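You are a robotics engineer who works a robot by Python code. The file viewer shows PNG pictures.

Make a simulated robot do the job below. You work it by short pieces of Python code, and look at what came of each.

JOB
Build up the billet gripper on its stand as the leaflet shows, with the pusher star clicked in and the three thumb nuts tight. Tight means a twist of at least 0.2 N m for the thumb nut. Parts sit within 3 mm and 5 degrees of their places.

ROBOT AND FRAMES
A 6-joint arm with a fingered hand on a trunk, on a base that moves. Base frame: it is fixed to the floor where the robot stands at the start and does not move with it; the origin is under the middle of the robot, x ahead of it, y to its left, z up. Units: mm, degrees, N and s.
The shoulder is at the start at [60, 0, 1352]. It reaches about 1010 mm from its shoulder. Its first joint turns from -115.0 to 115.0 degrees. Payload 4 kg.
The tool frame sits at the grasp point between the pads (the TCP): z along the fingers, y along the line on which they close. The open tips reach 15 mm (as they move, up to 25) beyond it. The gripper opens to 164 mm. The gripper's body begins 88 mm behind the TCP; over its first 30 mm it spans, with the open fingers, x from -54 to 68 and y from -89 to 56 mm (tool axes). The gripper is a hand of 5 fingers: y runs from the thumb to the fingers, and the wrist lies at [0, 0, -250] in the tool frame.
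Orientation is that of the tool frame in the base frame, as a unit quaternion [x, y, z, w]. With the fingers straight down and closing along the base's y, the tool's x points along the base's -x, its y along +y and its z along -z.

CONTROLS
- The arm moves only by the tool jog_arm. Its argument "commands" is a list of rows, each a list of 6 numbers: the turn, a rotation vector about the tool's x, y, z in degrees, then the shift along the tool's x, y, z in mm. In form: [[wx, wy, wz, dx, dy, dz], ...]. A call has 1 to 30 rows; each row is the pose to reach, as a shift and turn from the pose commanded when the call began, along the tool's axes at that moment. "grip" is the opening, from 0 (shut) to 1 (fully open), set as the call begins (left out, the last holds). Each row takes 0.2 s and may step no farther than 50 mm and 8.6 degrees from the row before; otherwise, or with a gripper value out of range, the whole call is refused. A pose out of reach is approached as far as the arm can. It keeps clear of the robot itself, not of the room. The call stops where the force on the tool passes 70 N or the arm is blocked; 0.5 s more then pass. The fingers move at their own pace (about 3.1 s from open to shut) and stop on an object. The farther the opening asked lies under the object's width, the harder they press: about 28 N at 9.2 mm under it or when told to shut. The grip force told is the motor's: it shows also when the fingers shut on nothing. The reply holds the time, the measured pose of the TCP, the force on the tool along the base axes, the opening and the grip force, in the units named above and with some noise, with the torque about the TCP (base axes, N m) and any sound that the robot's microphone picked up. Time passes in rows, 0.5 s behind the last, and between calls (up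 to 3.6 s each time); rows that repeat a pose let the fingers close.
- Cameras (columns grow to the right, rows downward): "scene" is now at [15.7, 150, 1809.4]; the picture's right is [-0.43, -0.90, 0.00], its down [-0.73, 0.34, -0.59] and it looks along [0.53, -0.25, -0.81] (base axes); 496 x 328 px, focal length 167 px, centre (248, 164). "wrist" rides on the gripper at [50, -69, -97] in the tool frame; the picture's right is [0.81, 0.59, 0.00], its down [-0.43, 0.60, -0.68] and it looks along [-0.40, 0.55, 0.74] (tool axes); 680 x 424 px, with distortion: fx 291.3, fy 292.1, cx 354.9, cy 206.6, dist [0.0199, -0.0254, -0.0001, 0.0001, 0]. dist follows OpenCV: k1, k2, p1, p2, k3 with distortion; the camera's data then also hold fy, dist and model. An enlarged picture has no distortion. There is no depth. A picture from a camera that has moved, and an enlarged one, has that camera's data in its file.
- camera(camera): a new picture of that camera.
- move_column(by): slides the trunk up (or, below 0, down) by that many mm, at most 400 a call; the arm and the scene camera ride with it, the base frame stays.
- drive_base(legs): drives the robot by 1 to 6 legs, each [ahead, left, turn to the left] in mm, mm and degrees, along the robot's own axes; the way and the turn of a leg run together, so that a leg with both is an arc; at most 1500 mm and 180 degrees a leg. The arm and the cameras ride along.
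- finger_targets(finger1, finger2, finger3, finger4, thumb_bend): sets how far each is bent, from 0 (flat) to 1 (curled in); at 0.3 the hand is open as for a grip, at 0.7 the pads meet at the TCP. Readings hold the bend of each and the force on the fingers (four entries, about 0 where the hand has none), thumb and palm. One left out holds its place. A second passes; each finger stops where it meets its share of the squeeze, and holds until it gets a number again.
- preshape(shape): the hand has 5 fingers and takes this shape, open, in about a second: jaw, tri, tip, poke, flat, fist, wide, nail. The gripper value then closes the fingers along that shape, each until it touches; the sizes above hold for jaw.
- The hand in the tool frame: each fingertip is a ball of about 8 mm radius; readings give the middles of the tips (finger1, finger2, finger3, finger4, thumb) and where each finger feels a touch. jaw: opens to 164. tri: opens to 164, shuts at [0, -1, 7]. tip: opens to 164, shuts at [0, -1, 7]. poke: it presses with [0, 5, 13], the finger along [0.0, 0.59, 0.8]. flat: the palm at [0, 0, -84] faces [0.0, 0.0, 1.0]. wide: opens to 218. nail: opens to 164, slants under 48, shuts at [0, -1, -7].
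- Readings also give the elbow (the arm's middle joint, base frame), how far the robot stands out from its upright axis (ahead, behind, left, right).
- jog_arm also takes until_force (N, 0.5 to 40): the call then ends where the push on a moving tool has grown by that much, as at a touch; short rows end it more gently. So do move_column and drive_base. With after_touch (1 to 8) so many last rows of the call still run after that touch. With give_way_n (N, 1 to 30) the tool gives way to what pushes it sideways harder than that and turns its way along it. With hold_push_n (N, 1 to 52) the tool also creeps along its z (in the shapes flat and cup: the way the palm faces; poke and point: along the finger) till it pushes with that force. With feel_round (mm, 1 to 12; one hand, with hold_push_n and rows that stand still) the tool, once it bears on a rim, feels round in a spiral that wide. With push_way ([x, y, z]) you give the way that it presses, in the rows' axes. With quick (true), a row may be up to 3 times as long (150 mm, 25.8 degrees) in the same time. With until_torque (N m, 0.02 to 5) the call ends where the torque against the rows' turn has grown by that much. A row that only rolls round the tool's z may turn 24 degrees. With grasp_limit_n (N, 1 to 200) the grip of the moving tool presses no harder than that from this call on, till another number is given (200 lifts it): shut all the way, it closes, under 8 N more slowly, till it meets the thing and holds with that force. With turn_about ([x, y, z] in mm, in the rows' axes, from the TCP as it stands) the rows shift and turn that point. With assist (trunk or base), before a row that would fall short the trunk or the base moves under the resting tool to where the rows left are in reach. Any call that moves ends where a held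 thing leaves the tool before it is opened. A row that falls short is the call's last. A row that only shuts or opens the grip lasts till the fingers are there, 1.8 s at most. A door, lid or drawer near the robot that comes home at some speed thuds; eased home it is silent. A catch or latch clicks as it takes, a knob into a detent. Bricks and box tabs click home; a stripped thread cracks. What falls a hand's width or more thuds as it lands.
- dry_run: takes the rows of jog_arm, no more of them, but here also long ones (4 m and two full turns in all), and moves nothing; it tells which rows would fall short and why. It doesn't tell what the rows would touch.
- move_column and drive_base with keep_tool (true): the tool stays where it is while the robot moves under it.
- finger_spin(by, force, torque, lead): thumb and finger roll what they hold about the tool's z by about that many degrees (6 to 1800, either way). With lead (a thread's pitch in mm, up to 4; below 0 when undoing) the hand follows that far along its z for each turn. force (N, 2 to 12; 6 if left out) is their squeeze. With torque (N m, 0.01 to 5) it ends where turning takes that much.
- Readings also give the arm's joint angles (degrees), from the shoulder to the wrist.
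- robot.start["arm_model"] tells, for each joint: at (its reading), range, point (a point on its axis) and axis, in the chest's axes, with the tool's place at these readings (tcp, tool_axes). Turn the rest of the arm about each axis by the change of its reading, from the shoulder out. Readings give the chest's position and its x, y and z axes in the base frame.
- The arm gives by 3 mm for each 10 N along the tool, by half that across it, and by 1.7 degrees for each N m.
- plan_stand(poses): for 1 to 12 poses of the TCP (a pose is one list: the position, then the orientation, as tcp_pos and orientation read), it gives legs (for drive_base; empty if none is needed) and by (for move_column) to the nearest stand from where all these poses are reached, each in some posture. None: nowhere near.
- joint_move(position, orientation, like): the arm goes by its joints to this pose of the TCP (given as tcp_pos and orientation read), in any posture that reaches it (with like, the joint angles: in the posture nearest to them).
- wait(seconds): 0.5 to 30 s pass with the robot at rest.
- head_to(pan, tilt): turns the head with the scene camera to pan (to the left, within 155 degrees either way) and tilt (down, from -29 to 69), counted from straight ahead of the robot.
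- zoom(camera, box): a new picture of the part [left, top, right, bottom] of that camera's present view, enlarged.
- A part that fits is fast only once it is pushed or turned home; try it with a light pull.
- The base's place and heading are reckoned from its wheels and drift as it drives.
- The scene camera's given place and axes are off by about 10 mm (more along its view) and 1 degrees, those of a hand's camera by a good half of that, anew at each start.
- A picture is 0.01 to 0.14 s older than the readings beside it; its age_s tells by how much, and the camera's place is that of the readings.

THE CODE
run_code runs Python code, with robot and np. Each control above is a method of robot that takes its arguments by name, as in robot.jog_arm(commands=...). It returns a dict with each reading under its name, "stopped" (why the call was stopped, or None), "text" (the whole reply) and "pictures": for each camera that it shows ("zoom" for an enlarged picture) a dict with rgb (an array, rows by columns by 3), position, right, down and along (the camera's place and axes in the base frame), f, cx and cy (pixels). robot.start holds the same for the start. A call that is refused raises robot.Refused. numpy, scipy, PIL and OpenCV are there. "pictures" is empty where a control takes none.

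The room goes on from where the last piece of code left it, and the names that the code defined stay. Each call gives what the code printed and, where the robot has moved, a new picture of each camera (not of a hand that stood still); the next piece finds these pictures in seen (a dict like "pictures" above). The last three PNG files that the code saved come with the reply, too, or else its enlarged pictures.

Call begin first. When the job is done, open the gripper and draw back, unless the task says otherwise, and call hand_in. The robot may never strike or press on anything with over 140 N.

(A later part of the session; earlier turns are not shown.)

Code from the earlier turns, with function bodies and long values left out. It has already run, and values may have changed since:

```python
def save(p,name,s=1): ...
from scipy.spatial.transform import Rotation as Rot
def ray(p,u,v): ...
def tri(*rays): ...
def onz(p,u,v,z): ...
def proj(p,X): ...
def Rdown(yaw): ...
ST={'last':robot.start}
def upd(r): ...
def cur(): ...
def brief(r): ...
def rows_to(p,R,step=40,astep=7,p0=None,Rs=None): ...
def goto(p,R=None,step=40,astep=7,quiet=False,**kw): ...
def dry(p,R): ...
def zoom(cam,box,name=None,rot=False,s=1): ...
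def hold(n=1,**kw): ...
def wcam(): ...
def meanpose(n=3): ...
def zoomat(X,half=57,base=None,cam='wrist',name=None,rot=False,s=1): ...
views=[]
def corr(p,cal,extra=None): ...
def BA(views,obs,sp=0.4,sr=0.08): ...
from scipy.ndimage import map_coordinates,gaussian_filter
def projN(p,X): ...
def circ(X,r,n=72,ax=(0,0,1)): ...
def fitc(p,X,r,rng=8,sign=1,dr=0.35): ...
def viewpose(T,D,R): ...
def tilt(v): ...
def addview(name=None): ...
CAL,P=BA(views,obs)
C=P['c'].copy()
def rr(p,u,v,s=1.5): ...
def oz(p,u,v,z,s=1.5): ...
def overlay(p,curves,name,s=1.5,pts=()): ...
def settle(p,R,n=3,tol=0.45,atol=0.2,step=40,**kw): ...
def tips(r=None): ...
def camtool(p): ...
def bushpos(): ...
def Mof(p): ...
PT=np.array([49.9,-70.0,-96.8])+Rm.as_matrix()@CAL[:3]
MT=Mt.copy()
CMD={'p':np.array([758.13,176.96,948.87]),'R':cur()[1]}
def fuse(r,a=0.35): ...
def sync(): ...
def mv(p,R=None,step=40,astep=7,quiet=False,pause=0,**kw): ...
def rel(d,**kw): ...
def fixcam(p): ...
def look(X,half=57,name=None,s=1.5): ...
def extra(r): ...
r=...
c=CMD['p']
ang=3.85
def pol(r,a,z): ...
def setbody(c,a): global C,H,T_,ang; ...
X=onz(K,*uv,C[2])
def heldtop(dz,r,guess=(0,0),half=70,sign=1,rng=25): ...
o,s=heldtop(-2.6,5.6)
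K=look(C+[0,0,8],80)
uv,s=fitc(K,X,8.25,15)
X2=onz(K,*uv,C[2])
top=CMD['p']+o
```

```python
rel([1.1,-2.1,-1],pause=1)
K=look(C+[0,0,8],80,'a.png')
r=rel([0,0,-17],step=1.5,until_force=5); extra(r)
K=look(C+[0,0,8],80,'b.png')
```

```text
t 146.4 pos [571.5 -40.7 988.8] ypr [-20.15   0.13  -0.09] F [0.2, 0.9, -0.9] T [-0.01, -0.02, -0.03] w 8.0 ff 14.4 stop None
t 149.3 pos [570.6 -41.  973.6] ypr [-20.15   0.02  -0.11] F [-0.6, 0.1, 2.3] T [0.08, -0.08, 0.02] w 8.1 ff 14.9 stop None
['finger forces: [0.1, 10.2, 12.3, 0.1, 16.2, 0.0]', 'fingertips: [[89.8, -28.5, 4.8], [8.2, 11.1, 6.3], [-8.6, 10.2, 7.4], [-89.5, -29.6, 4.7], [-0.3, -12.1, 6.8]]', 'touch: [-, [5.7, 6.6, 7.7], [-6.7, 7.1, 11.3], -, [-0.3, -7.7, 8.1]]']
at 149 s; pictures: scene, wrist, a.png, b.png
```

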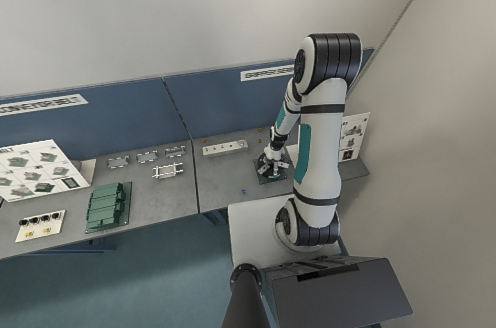

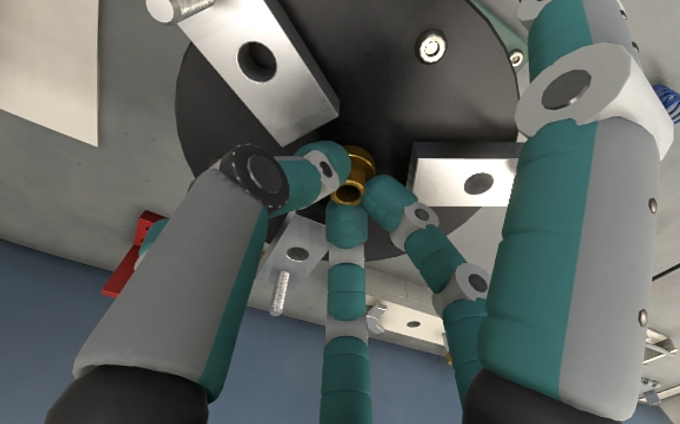

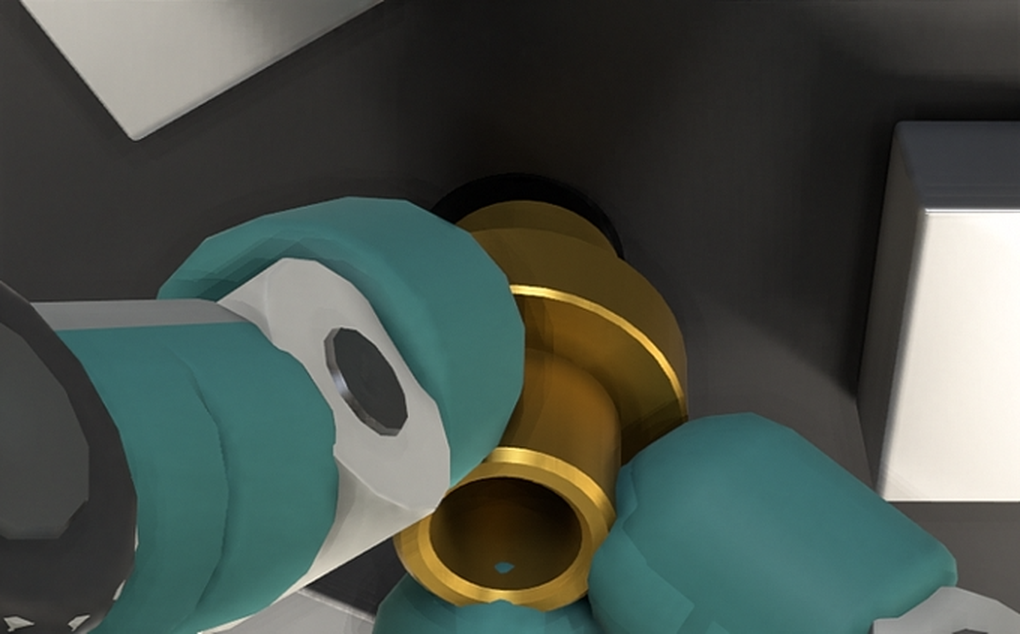

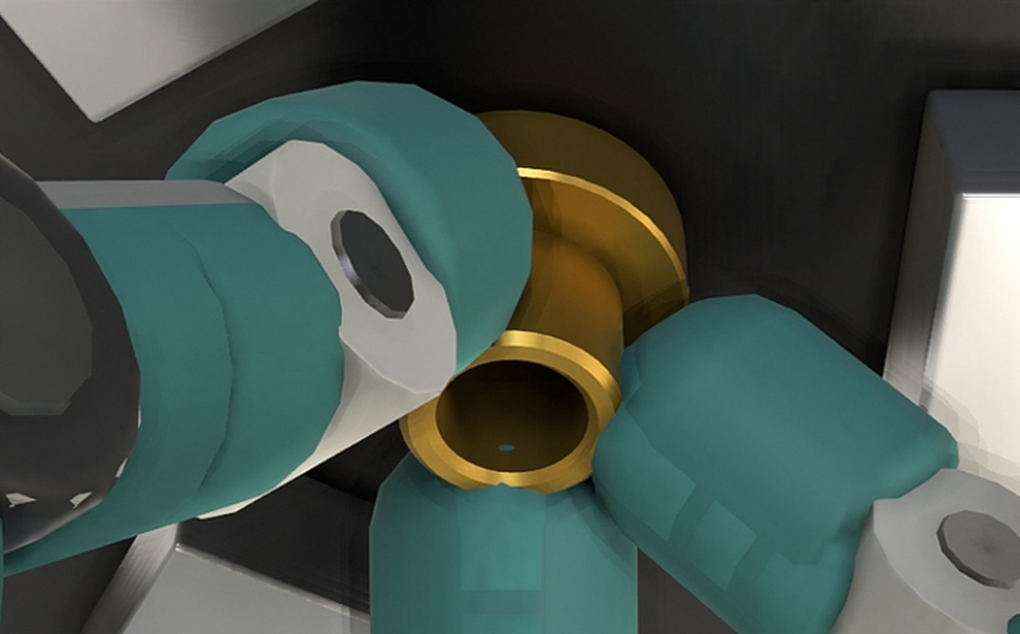

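```python
r=rel([0,0,-2.5],step=0.7,until_force=5)
r=hold(4,grip=22/164); brief(r); extra(r)
r=rel([0,0,25],step=6)
r=hold(2,grip=50/164)
r=rel([-10,-8,25])
K=look(C+[0,0,10],80)
overlay(K,[circ(C,13),circ(C+[0,0,8],13),circ(C+[0,0,20.3],8)],'a.png')
```

```text
t 150.7 pos [570.6 -40.7 973.7] ypr [-20.15   0.11   0.02] F [1.7, 0.2, 0.2] T [0.0, -0.04, -0.01] w 8.8 ff 14.6 stop stopped in row 4: the force on the tool changed by as much as was asked; the commanded pose now lies on the row's line, as far along as the tool got
t 152.8 pos [570.9 -40.2 974.9] ypr [-20.15   0.13  -0.09] F [0.5, -0.3, 0.2] T [0.0, -0.01, 0.02] w 21.3 ff 0.1 stop None
['mean force: [0.14, -0.14, -0.07]', 'finger forces: [0.1, 0.1, 0.0, 0.0, 0.1, 0.1]', 'fingertips: [[109.1, -34.7, -7.5], [10.8, 15.6, 7.8], [-12.8, 14.7, 7.0], [-110.7, -36.9, -8.8], [0.1, -18.7, 7.3]]']
t 154.2 pos [570.8 -42.  999.9] ypr [-20.15   0.13  -0.09] F [-0.3, -0.5, -0.2] T [-0.03, 0.01, -0.01] w 21.3 ff 0.1 stop None
t 156.1 pos [ 561.4  -48.7 1024.5] ypr [-20.15   0.02  -0.11] F [-0.2, -0.1, -0.4] T [-0.03, 0.01, 0.02] w 49.7 ff 0.1 stop None
at 156 s; pictures: scene, wrist, a.png
```

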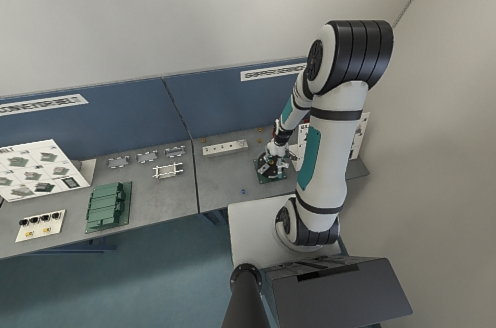

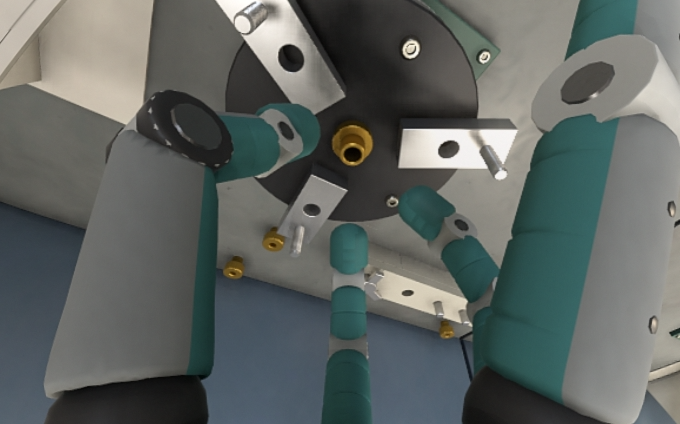

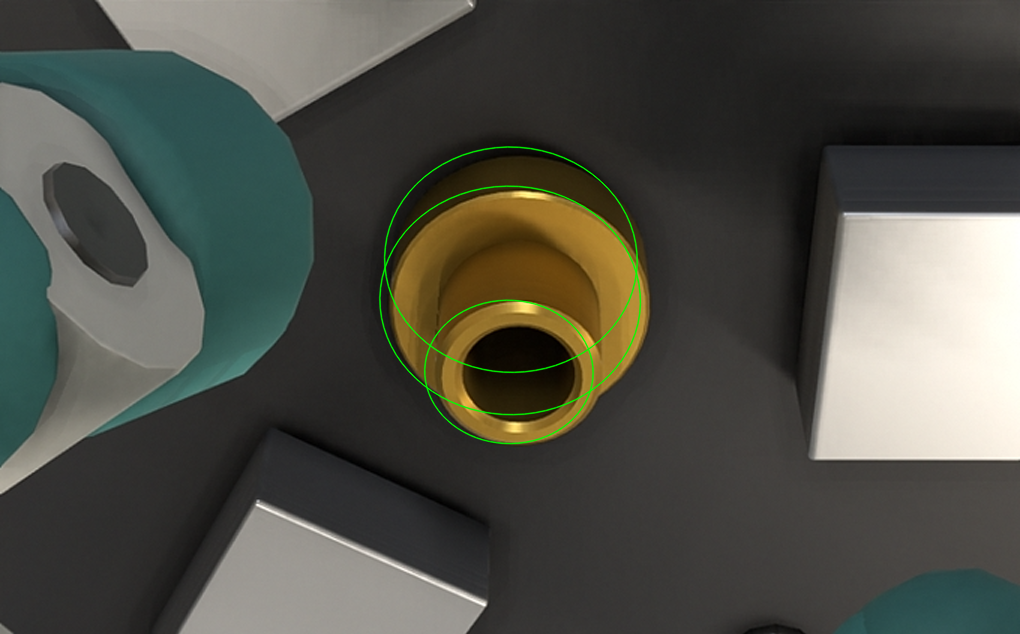

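```python
mv([540,60,1050],Rdown(-90))
mv([490,200,990],Rdown(-170),pause=2)
sp=np.array([448,140,880.])
K1=look(sp,70,'a.png')
mv([450,170,990],Rdown(-90),pause=2)
K2=look(sp,70,'b.png')
print(ST['last']['joint angles'])
```

```text
t 158.5 pos [ 537.5   61.9 1050.2] ypr [-89.76   0.32  -0.  ] F [0.4, -0.1, -1.0] T [0.01, 0.02, -0.02] w 49.7 ff 0.1 stop None
t 161.4 pos [490.1 199.7 990.6] ypr [-170.13   -0.1     0.12] F [0.2, 0.1, 0.5] T [-0.01, -0.01, 0.03] w 49.7 ff 0.1 stop None
t 164.2 pos [448.3 170.9 989. ] ypr [-89.84  -0.08   0.24] F [-0.1, -0.3, -0.4] T [0.0, 0.0, -0.03] w 49.7 ff 0.1 stop None
[-33.4, 30.8, 0.0, 141.2, 0.3, 7.7, 32.8]
at 164 s; pictures: scene, wrist, a.png, b.png
```

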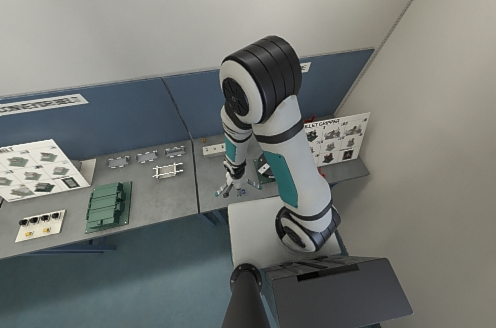

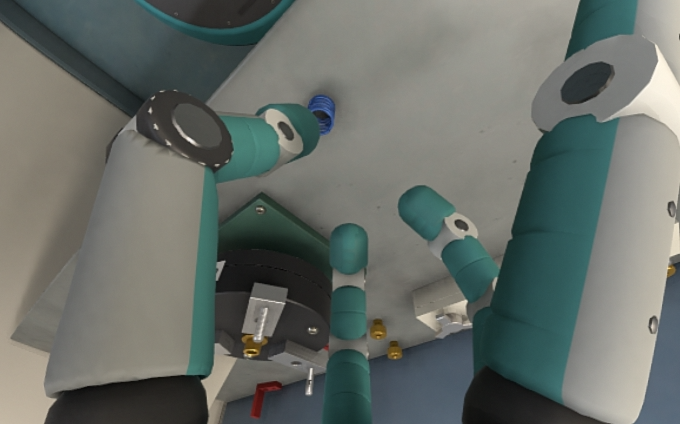

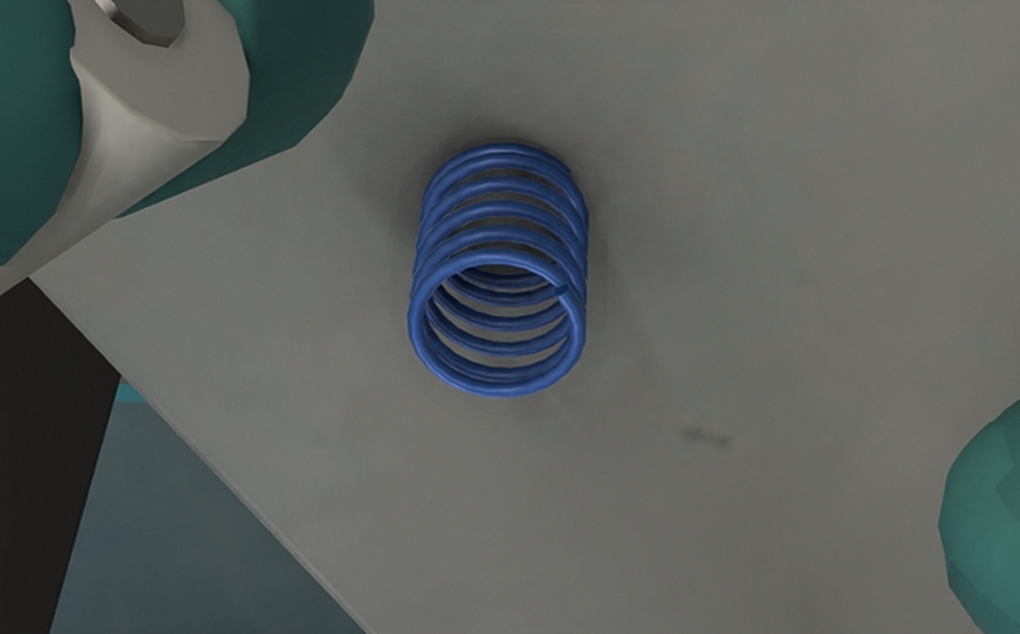

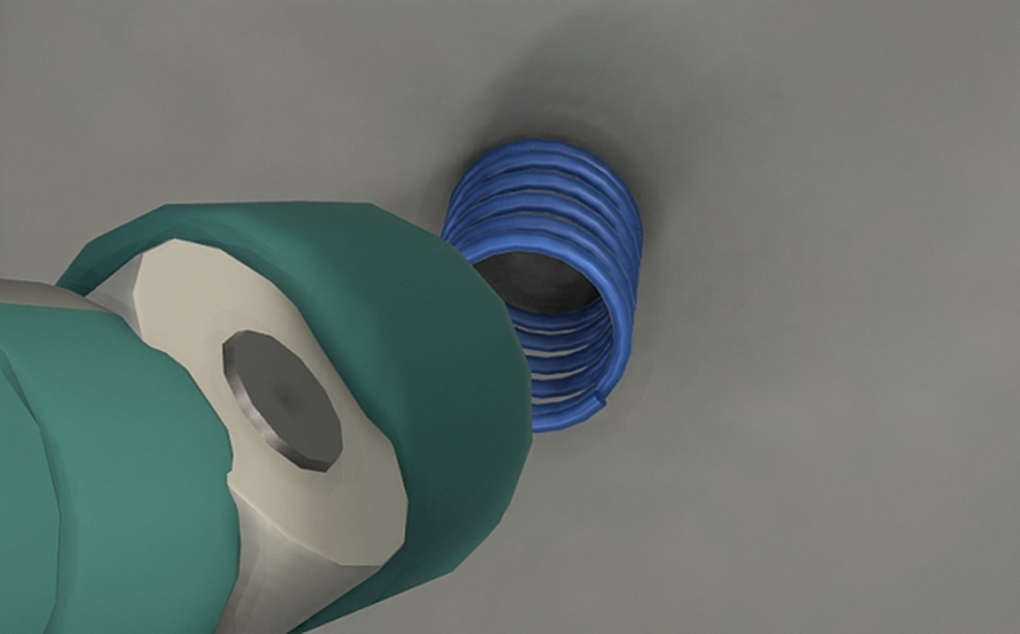

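```python
X,e=tri(rr(K1,496,325),rr(K2,530,335));print(X,e)
Xb,e=tri(rr(K1,504,217),rr(K2,543,228));print(Xb,e)
overlay(K1,[circ(X,11.5),circ([*X[:2],X[2]-26],11.5)],'a.png')
overlay(K2,[circ(X,11.5),circ([*X[:2],X[2]-26],11.5)],'b.png')
print(robot.dry_run(commands=rows_to([X[0],X[1],885],Rdown(-90),15))['text'])
# bench height from the plate's/rack's foot
```

```text
[448.52 143.31 886.2 ] [0.4, 0.4]
[447.99 142.84 862.51] [0.1, 0.1]
every row is in reach
fingertips at the last pose, as now bent (base frame): [[415.0, 251.0, 893.0], [477.0, 161.0, 878.0], [477.0, 122.0, 878.0], [414.0, 31.0, 895.0], [417.0, 142.0, 878.0]]
at 164 s; pictures: scene, wrist, a.png, b.png
```

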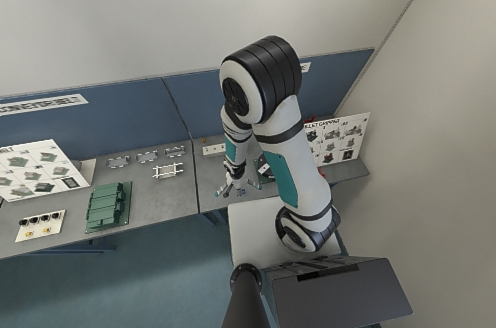

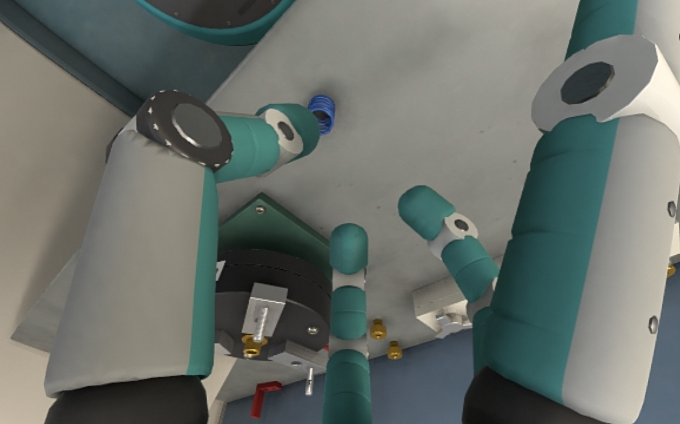

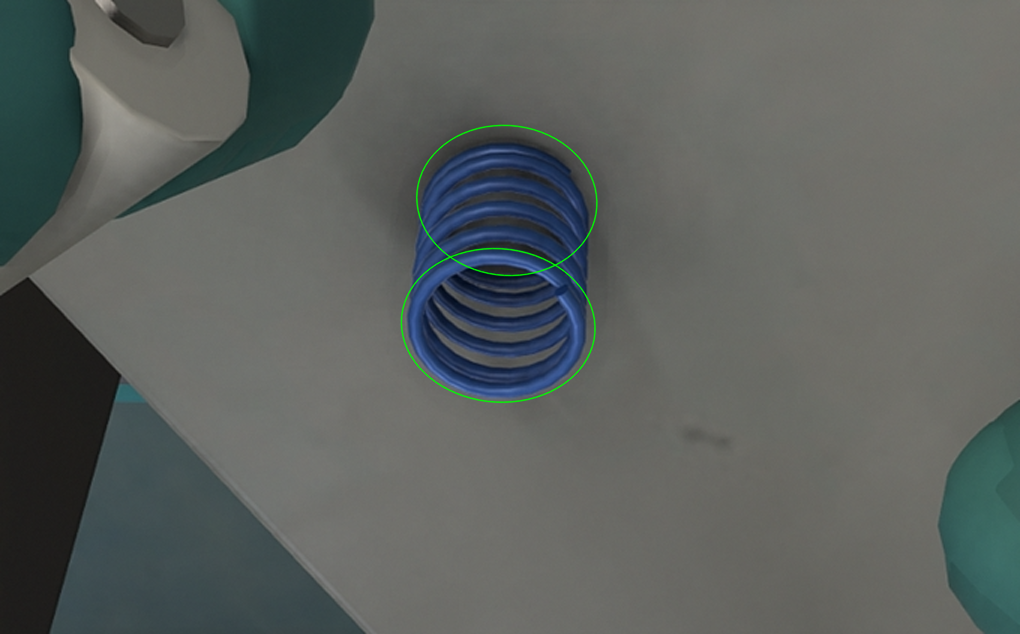

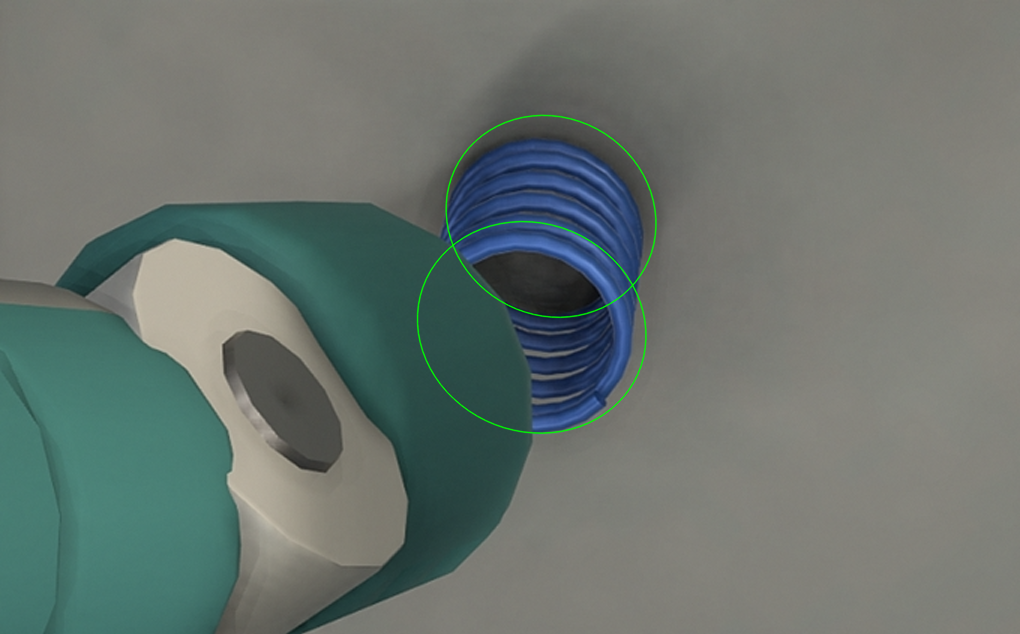

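```python
sp=np.array([448.3,143.1,886.2])
hold(1,grip=38/164)
mv([sp[0],sp[1],925],Rdown(-90),step=20,pause=1)
def springpos(X,z):
    X=np.array([X[0],X[1],z]);K=look(X,80)
    im=K['rgb'].astype(float);bl=np.clip(im[...,2]-0.5*(im[...,0]+im[...,1]),0,60)
    K2_=dict(K);K2_['rgb']=np.repeat((bl*4)[...,None],3,2)
    g=gaussian_filter(bl,1)
    a=projN(K,circ(X,9.6));o=projN(K,circ(X,11.3));i=projN(K,circ(X,8))
    def sc(s):
        f=lambda P_:map_coordinates(g,(P_+s).T[::-1]-0.5,order=1,mode='nearest')
        return np.mean(f(a)-0.7*f(o)-0.3*f(i))
    best=max((sc(np.array([x,y])),x,y) for x in range(-30,31) for y in range(-30,31))
    uv=projN(K,X)[0]+best[1:]
    return onz(K,*uv,z),K
X,K=springpos(sp,886);print(X,X-CMD['p'])
overlay(K,[circ(X,10.6),circ([*X[:2],863],10.6)],'a.png')
print(ST['last']['joint angles'])
```

```text
t 166.8 pos [449.  142.3 926.5] ypr [-90.     0.08  -0.08] F [0.0, 0.2, 0.5] T [0.03, 0.01, -0.01] w 37.5 ff 0.0 stop None
[449.42 137.43 886.  ] [  0.91  -5.43 -39.45]
[-29.0, 43.1, 0.0, 138.6, -0.2, -1.7, 29.1]
at 167 s; pictures: scene, wrist, a.png
```

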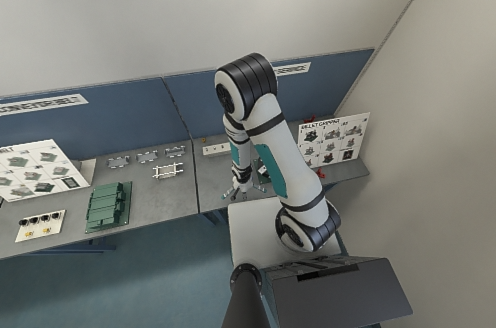

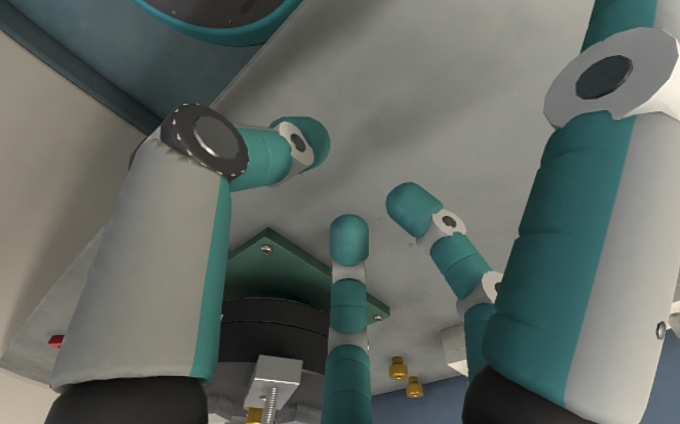

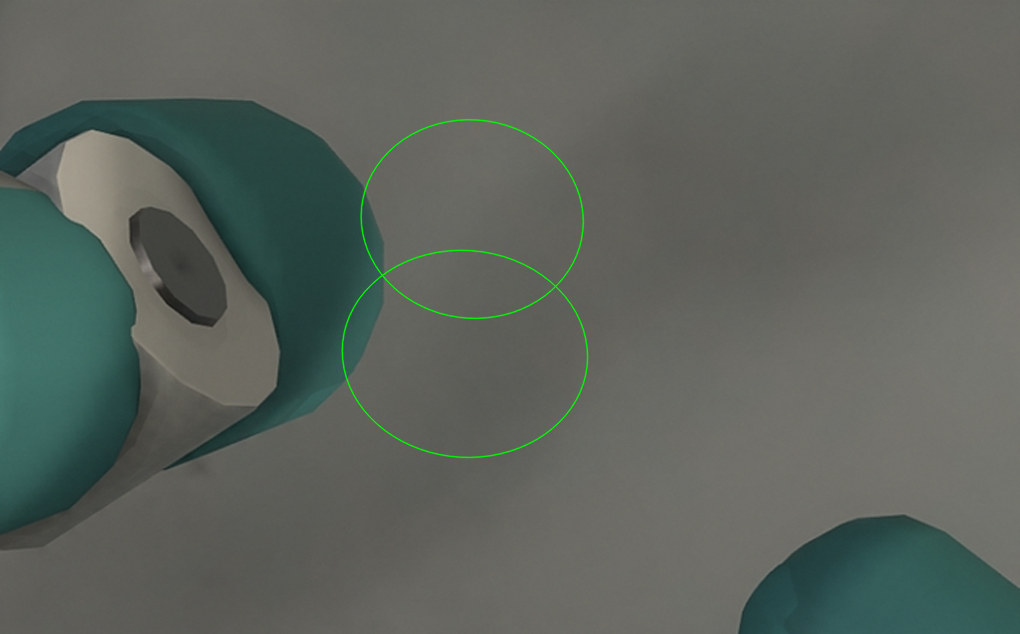

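```python
print(ST['last']['text'])
S=robot.camera(camera='scene')['pictures']['scene']
zoom('scene',[190,135,310,215],'a.png',False,2)
zoom('scene',[120,100,380,272],'b.png',False,2)
```

```text
clock: 166.8
tcp_pos: [449.0, 142.3, 926.5]
orientation: [0.707, 0.707, -0.001, 0.0]
force: [0.0, 0.2, 0.5]
ft_torque: [0.03, 0.01, -0.01]
grip_width: 37.5
finger_force: 0.0
shape: tip
bend: [0.0, 0.61, 0.61, 0.0, 0.61]
finger forces: [0.0, 0.0, 0.0, 0.0, 0.1, 0.1]
fingertips: [[111.9, -35.8, -10.6], [16.7, 21.0, 7.1], [-15.4, 22.1, 7.2], [-113.0, -36.7, -11.5], [0.1, -27.4, 6.2]]
joint angles: [-29.0, 43.1, 0.0, 138.6, -0.2, -1.7, 29.1]
elbow: [425.7, 129.8, 1580.9]
joints allow a turn about the tool's z of: [180.0, -230.0]
trunk travel left (down, up): [-880.0, 110.0]
robot x, y, heading: [129.1, 0.5, -0.1]
stands out: [395.0, 324.0, 308.0, 308.0]
chest position: [130.7, 1.1, 1351.7]
chest axes: [[1.0, -0.002, -0.0009], [0.002, 1.0, -0.0016], [0.001, 0.0016, 1.0]]
head pan, tilt: [-10.1, 62.1]
at 167 s; pictures: a.png, b.png
```

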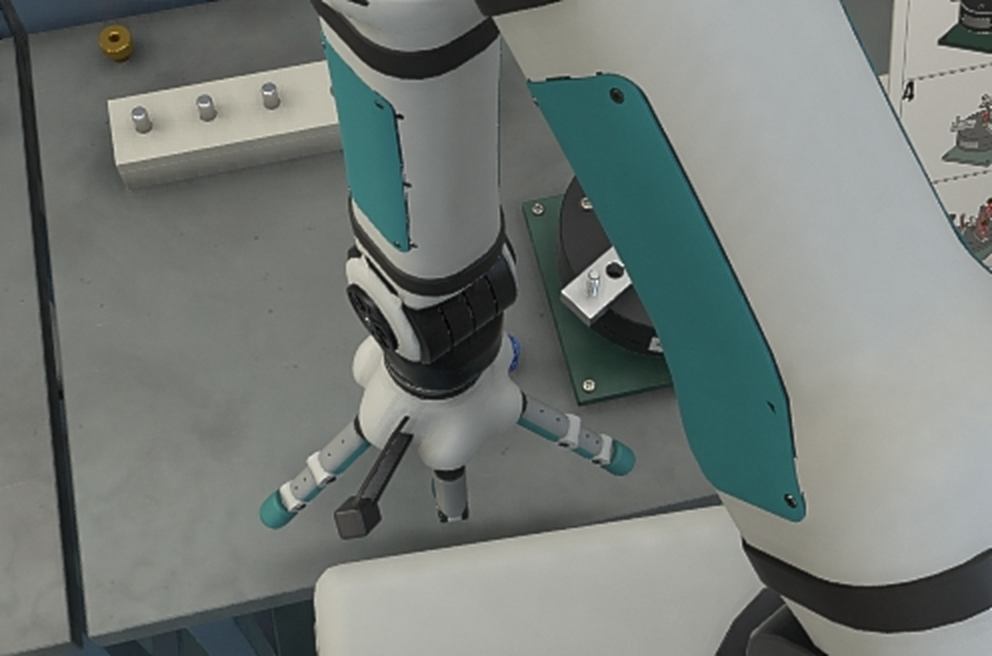

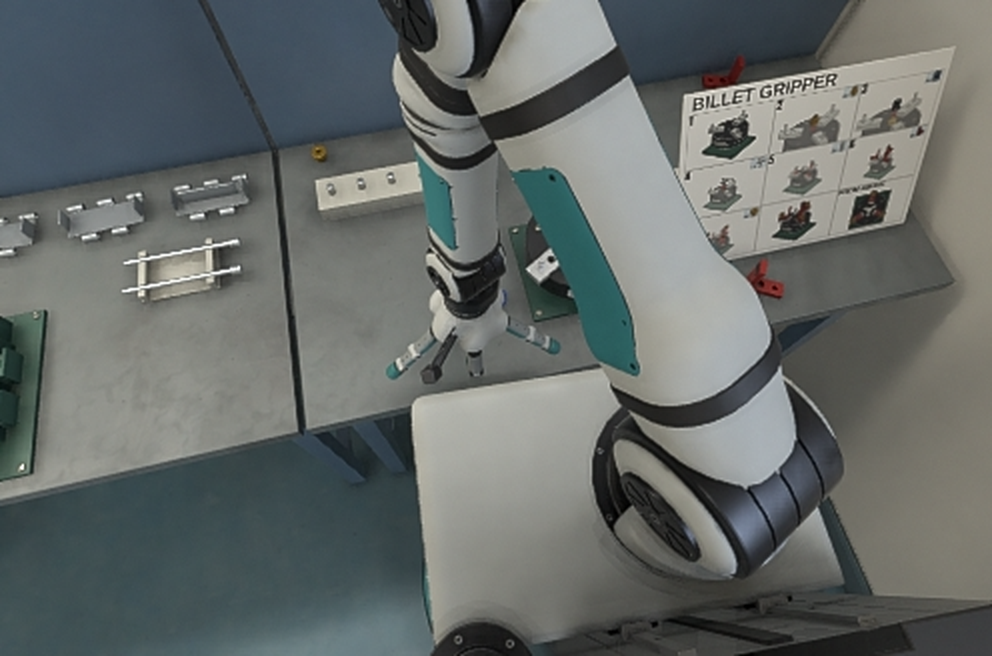

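```python
r=rel([0,20,70],step=10,pause=2)
print(onz(S,190+512/992*120,135+353/656*80,875))
X0=np.array([520,85,875.])
K1=look(X0,110,'a.png')
```

```text
t 169.0 pos [448.1 162.9 992.8] ypr [-90.     0.16  -0.16] F [-0.2, 0.0, 0.3] T [0.06, 0.03, -0.01] w 37.5 ff 0.1 stop None
[523.37  80.55 875.  ]
at 169 s; pictures: scene, wrist, a.png
```

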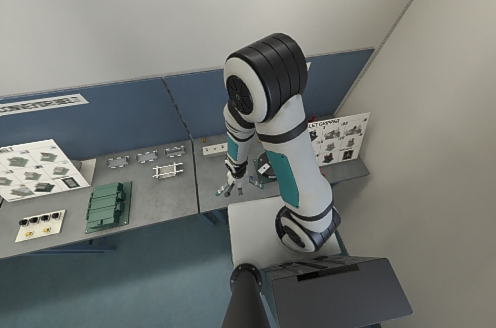

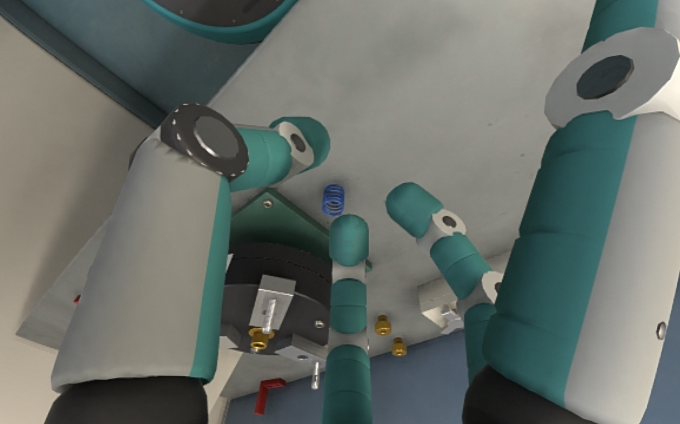

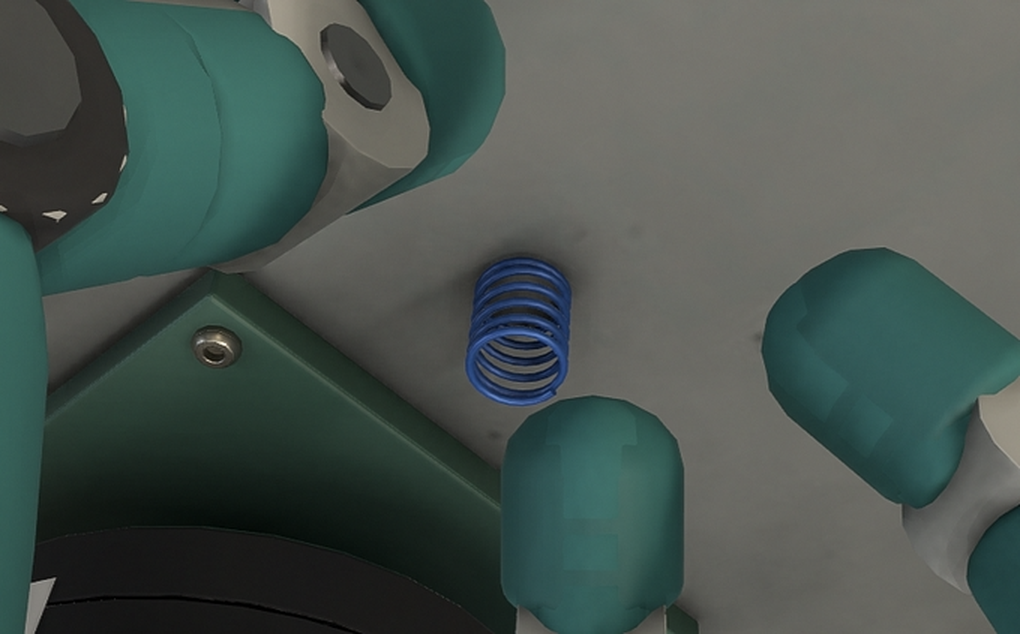

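```python
X,K=springpos(oz(K1,517,368,886),886);print('spring',X)
def toolcam(p):
    q=dict(p);q['position']=PT.copy();q['right'],q['down'],q['along']=MT.T;return q
Wt=toolcam(seen['wrist'])
def onplane(p,u,v,n,d0):
    o,d=ray(p,u,v);n=np.array(n,float);return o+d*(d0-o@n)/(d@n)
for n,uv,x in [('DIP',(297,143),9),('PIP',(211,137),11),('PIPouter',(165,108),10),('prox outer low',(107,172),9),('prox outer high',(54,383),9),('prox inner high',(205,381),9),('tipcorner',(285,117),5)]:
    print(n,onplane(Wt,*uv,[1,0,0],x))
print(ST['last']['fingertips'])
for n,uv in [('platecorner',(268,196)),('plate2',(372,266))]: print(n,onz(fixcam(seen['wrist']),*uv,872))
for n,uv in [('jawB1',(261,276)),('jawB2',(293,290))]: print(n,onz(fixcam(seen['wrist']),*uv,964))
print(T_)
```

```text
spring [524.77  84.14 886.  ]
DIP [  9.   -39.66 -14.25]
PIP [ 11.   -61.12 -42.88]
PIPouter [ 10.   -70.02 -43.84]
prox outer low [  9.   -69.26 -62.12]
prox outer high [  9.   -60.15 -87.58]
prox inner high [  9.   -43.94 -83.16]
tipcorner [  5.   -44.54   0.4 ]
[[111.9, -35.8, -10.6], [16.7, 21.0, 7.1], [-15.4, 22.1, 7.2], [-113.0, -36.7, -11.5], [0.1, -27.4, 6.2]]
platecorner [483.87  33.   872.  ]
plate2 [642.71  51.87 872.  ]
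jawB1 [493.32  44.35 964.  ]
jawB2 [522.27  50.16 964.  ]
{'A': array([653.36, -36.79, 990.  ]), 'B': array([524.01,  26.72, 990.  ]), 'C': array([ 533.68, -117.06,  990.  ])}
at 169 s; pictures: 345_zoom.png
```

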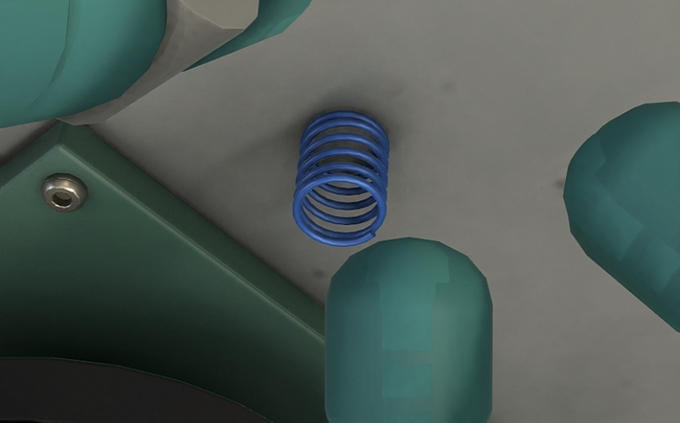

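```python
q=corr(views[1]['z'],CAL)
for uv in [(566,268),(617,333),(853,219),(815,139)]:
    d=oz(q,*uv,964.0)-C; print(Rot.from_euler('z',-123.85,degrees=True).apply(d))
for uv in [(497,57),(773,300),(228,300)]: print(np.hypot(*(oz(q,*uv,949.8)-C)[:2]))
def finger_pts(az,state,rt=27):
    if state=='grip':
        k=(rt-27)
        ch=[(49,-97),(61+.35*k,-43),(39.7+.8*k,-14.3),(rt,7)]
    elif state=='flat': ch=[(49,-97),(85,-52),(103,-29),(117,-10)]
    elif state=='rest': ch=[(49,-97),(79,-50),(89,-18),(94,5)]
    pts=[];rad=[]
    for (a,b),r_ in zip(zip(ch[:-1],ch[1:]),[(11,11),(11,10),(10,8.5)]):
        for t in np.linspace(0,1,7):
            rr_=a[0]+(b[0]-a[0])*t;z=a[1]+(b[1]-a[1])*t
            pts.append([rr_*np.cos(np.radians(az)),rr_*np.sin(np.radians(az)),z]);rad.append(r_[0]+(r_[1]-r_[0])*t)
    return pts,rad
def hand_pts(rt=27,idle=('flat','rest'),five=False):
    P_=[];R_=[];L=[]
    def add(p,r,l): P_.extend(p);R_.extend(r);L.extend([l]*len(r))
    for az,l in [(270,'th'),(54,'f2'),(126,'f3')]: add(*finger_pts(az,'grip',rt),l)
    for az,l in [(342,'f1'),(198,'f4')]:
        for s in (['grip'] if five else idle): add(*finger_pts(az,s,rt),l)
    for az in np.arange(0,360,18):
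        for z in (-98,-115,-130): add([[40*np.cos(np.radians(az)),40*np.sin(np.radians(az)),z]],[15],'palm')
    for z in range(-150,-300,-25): add([[0,0,z]],[45],'wrist')
    al=MT[:,2]
    for t,r_ in [(8,16),(20,16)]: add([PT-al*t],[r_],'cam')
    for t in np.linspace(0,1,5): add([(PT-al*20)*(1-t)+t*np.array([20,-28,-135])],[8],'camarm')
    return np.array(P_),np.array(R_),L
def sd_box(p,c,h,a=0):
    q=Rot.from_euler('z',-a,degrees=True).apply(p-np.array(c));d=np.abs(q)-np.array(h)
    return np.linalg.norm(np.maximum(d,0),axis=1)+np.minimum(d.max(1),0)
def sd_cyl(p,c,r,z0,z1):
    d=np.c_[np.hypot(p[:,0]-c[0],p[:,1]-c[1])-r,np.abs(p[:,2]-(z0+z1)/2)-(z1-z0)/2]
    return np.linalg.norm(np.maximum(d,0),axis=1)+np.minimum(d.max(1),0)
def sd_stand(p):
    D=[sd_cyl(p,C,77,862,C[2]),sd_box(p,[C[0],C[1],867],[82,82,5],ang)]
    for i,k in enumerate('ABC'):
        D.append(sd_box(p,pol(64,ang+120*i,C[2]+7),[35,14,7],ang+120*i));D.append(sd_cyl(p,T_[k],4,C[2],C[2]+40))
    return np.min(D,0)
HP,HR,HL=hand_pts(25)
sp=np.array([524.8,84.1,886])
res=[]
for th in (0,8,12,16,20,25):
    best=[]
    for yaw in range(-240,100,6):
        for az in range(40,200,10):
            R=tilt(th*np.array([-np.sin(np.radians(az)),np.cos(np.radians(az)),0]))*Rdown(yaw)
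            tp=R.apply([[0,-18,7],[10.6,14.6,7],[-10.6,14.6,7]])
            p=np.array([sp[0],sp[1],0])-R.apply([0,0,7]); p[2]=883.5-tp[:,2].max()
            Wp=p+R.apply(HP);d=sd_stand(Wp)-HR;fl=(Wp[:,2]-HR-862)
            best.append((min(d.min(),fl.min()*3),d.min(),HL[d.argmin()],fl.min(),yaw,az,np.ptp(tp[:,2])))
            if th==0:break
    best.sort(reverse=True);print(th,[tuple(round(float(x),1) if not isinstance(x,str) else x for x in b[1:]) for b in best[:4]])
```

```text
[29.39 12.94 14.2 ]
[ 29.57 -14.48  14.2 ]
[ 97.4 -13.7  14.2]
[97.38 12.99 14.2 ]
78.22052171341258
79.54521560395736
80.49203416254592
0 [(-3.4, 'f4', 13.0, -96.0, 40.0, 0.0), (-3.4, 'f1', 13.0, 48.0, 40.0, 0.0), (-6.2, 'th', 13.0, 42.0, 40.0, 0.0), (-6.2, 'f3', 13.0, -102.0, 40.0, 0.0)]
8 [(2.6, 'f4', 2.2, -96.0, 140.0, 4.6), (2.6, 'f1', 7.6, 48.0, 140.0, 4.6), (2.2, 'th', 7.4, 48.0, 150.0, 4.7), (2.2, 'f3', 3.8, -96.0, 150.0, 4.7)]
12 [(5.3, 'f2', 4.5, -174.0, 100.0, 6.9), (5.2, 'f2', 3.8, -174.0, 90.0, 7.0), (5.0, 'f2', 1.1, -174.0, 110.0, 7.1), (3.3, 'f1', 4.6, 48.0, 150.0, 7.1)]
16 [(5.9, 'f2', 2.1, -180.0, 90.0, 9.0), (5.4, 'th', 2.1, 36.0, 120.0, 9.2), (5.2, 'f3', 1.9, -168.0, 100.0, 9.1), (5.0, 'cam', 2.0, 42.0, 140.0, 9.3)]
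20 [(5.3, 'th', -0.1, 30.0, 120.0, 11.1), (5.7, 'cam', -0.2, 42.0, 130.0, 11.3), (2.5, 'cam', -0.2, 48.0, 140.0, 11.3), (6.9, 'th', -0.4, 36.0, 130.0, 11.4)]
25 [(5.7, 'th', -3.2, 30.0, 120.0, 13.8), (-6.3, 'th', -3.2, 0.0, 90.0, 13.8), (-8.2, 'f1', -3.2, 60.0, 150.0, 13.8), (12.3, 'cam', -3.4, 42.0, 130.0, 13.9)]
at 169 s; pictures: none, as the robot has not moved
```

```python
mv([490,150,990],Rdown(-124))
for g in (110,150):
    r=hold(3,grip=g/164); print(r['fingertips'],r['bend']); save(wcam(),f'g{g}.png',1.5)
```

```text
t 170.4 pos [489.6 150.3 990.6] ypr [-124.05    0.3    -0.16] F [-0.1, 0.1, 1.0] T [-0.03, -0.01, -0.03] w 37.5 ff 0.0 stop None
[[111.9, -35.8, -10.6], [37.3, 51.1, 7.4], [-36.8, 51.3, 7.5], [-113.0, -36.7, -11.5], [0.0, -63.1, 6.8]] [0.0, 0.43, 0.43, 0.0, 0.43]
[[111.9, -35.8, -10.6], [48.7, 66.5, 7.3], [-48.3, 67.4, 6.9], [-113.0, -36.7, -11.5], [-0.2, -83.6, 7.1]] [0.0, 0.33, 0.33, 0.0, 0.34]
at 174 s; pictures: scene, wrist, g110.png, g150.png
```

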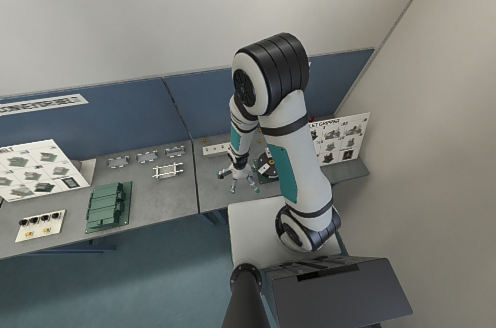

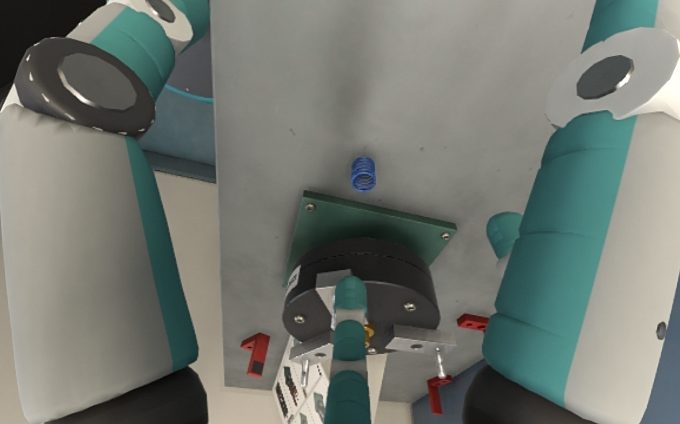

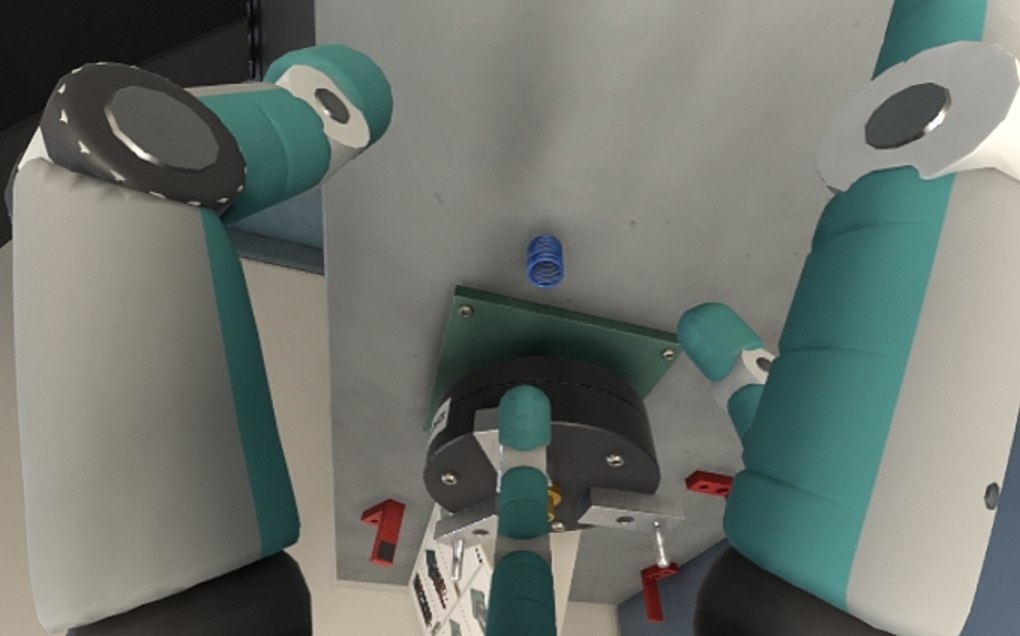

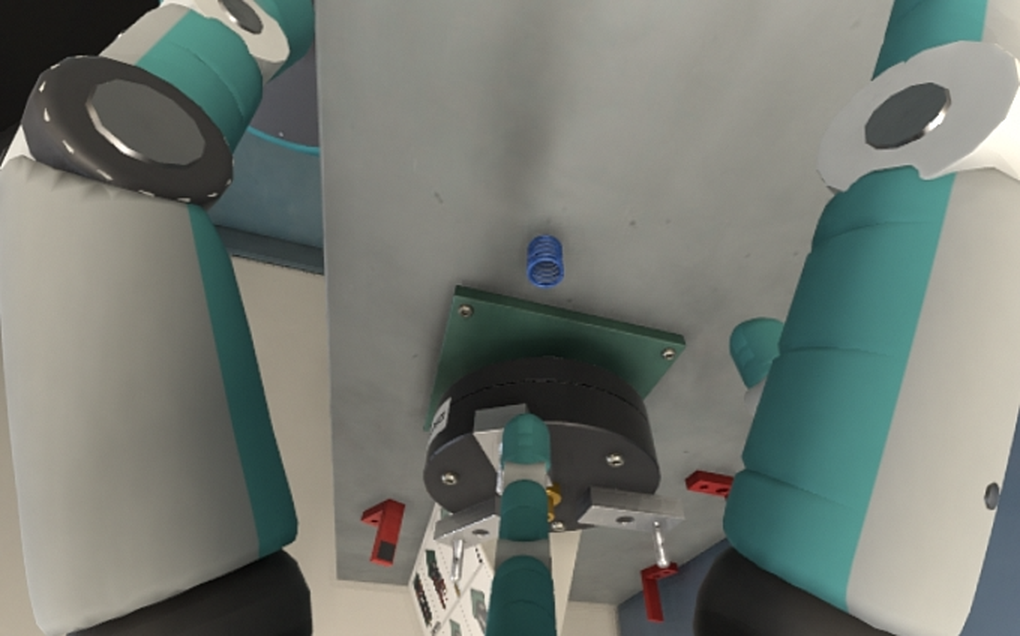

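```python
for n,uv,x in [('DIP110',(330,105),9),('PIP110',(163,127),11),('DIP150',(240,12),9),('PIP150',(148,122),11)]:
    print(n,onplane(Wt,uv[0]/1.5,uv[1]/1.5,[1,0,0],x))
print('f1 PIP',onplane(Wt,907/1.5,117/1.5,[-np.sin(np.radians(342)),np.cos(np.radians(342)),0],-11))
X,K=springpos(sp,886);print('spring',X)
overlay(K,[circ(X,10.6),circ([*X[:2],863],10.6)],'a.png')
hold(3,grip=130/164); print(ST['last']['fingertips'])
```

```text
DIP110 [  9.   -67.94 -16.49]
PIP110 [ 11.   -77.38 -49.52]
DIP150 [  9.   -84.84 -16.02]
PIP150 [ 11.   -78.43 -50.35]
f1 PIP [ 73.08 -35.31 -53.23]
spring [524.42  85.08 886.  ]
[[113.3, -36.5, -9.8], [43.0, 59.1, 6.7], [-41.9, 58.6, 6.8], [-111.4, -37.1, -8.9], [-0.1, -72.4, 6.4]]
at 176 s; pictures: scene, wrist, a.png
```

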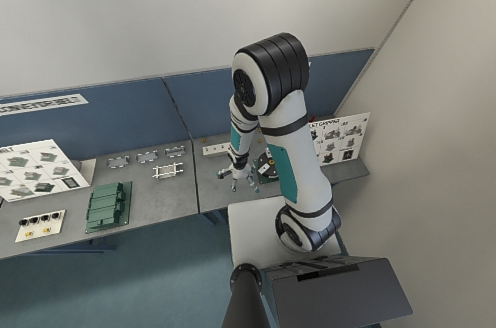

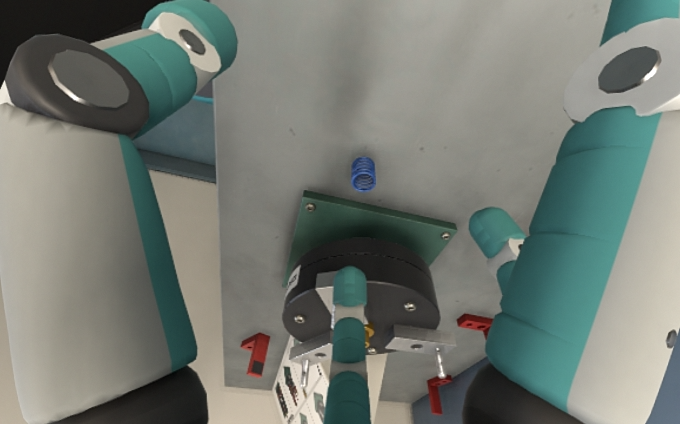

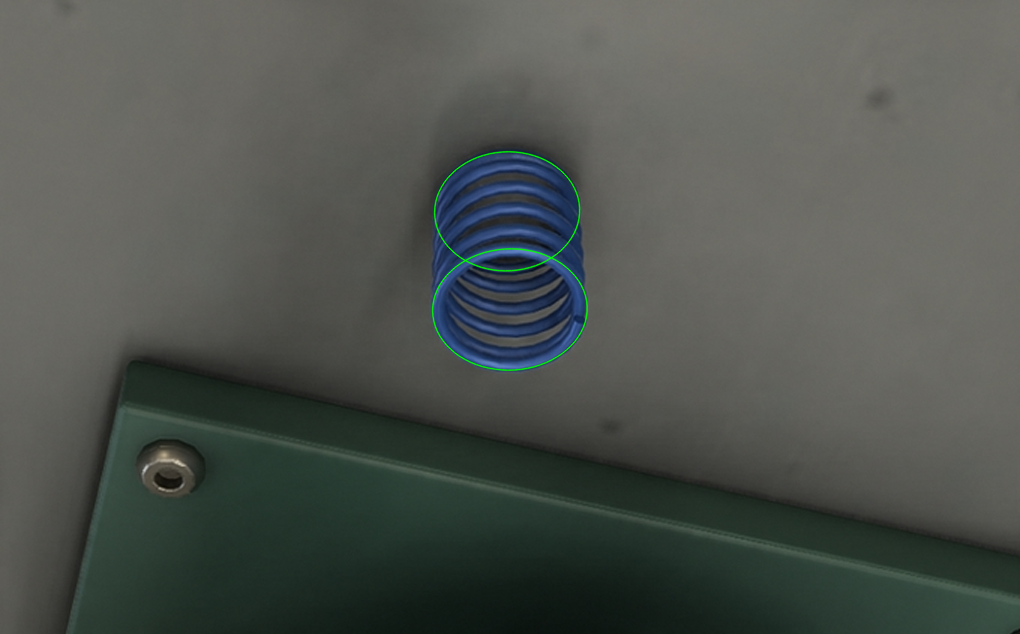

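```python
sp=X.copy()
u=np.array([np.cos(np.radians(315)),np.sin(np.radians(315)),0])
Rp=Rdown(-99)
p=sp+u*(24.5-72.3)
mv([p[0],p[1],1000],Rp)
r=mv([p[0],p[1],905],Rp,step=6,until_force=4)
X,K=springpos(sp,886);print('spring',X,tips())
overlay(K,[circ(X,10.6),circ([*X[:2],863],10.6)],'a.png')
```

```text
t 177.1 pos [491.5 118.5 999.2] ypr [-98.76  -0.06  -0.25] F [0.5, 0.3, 0.3] T [0.04, -0.02, -0.02] w 128.7 ff 0.1 stop None
t 181.3 pos [491.9 118.6 906.1] ypr [-98.83   0.09  -0.07] F [-0.3, -0.1, 0.8] T [-0.01, 0.0, 0.01] w 128.7 ff 0.1 stop None
spring [522.71  85.8  886.  ] [[473.25 236.17 915.78]
 [556.89 152.   899.26]
 [543.36  68.19 899.29]
 [438.14  14.23 915.22]
 [420.33 129.61 899.79]]
at 181 s; pictures: scene, wrist, a.png
```

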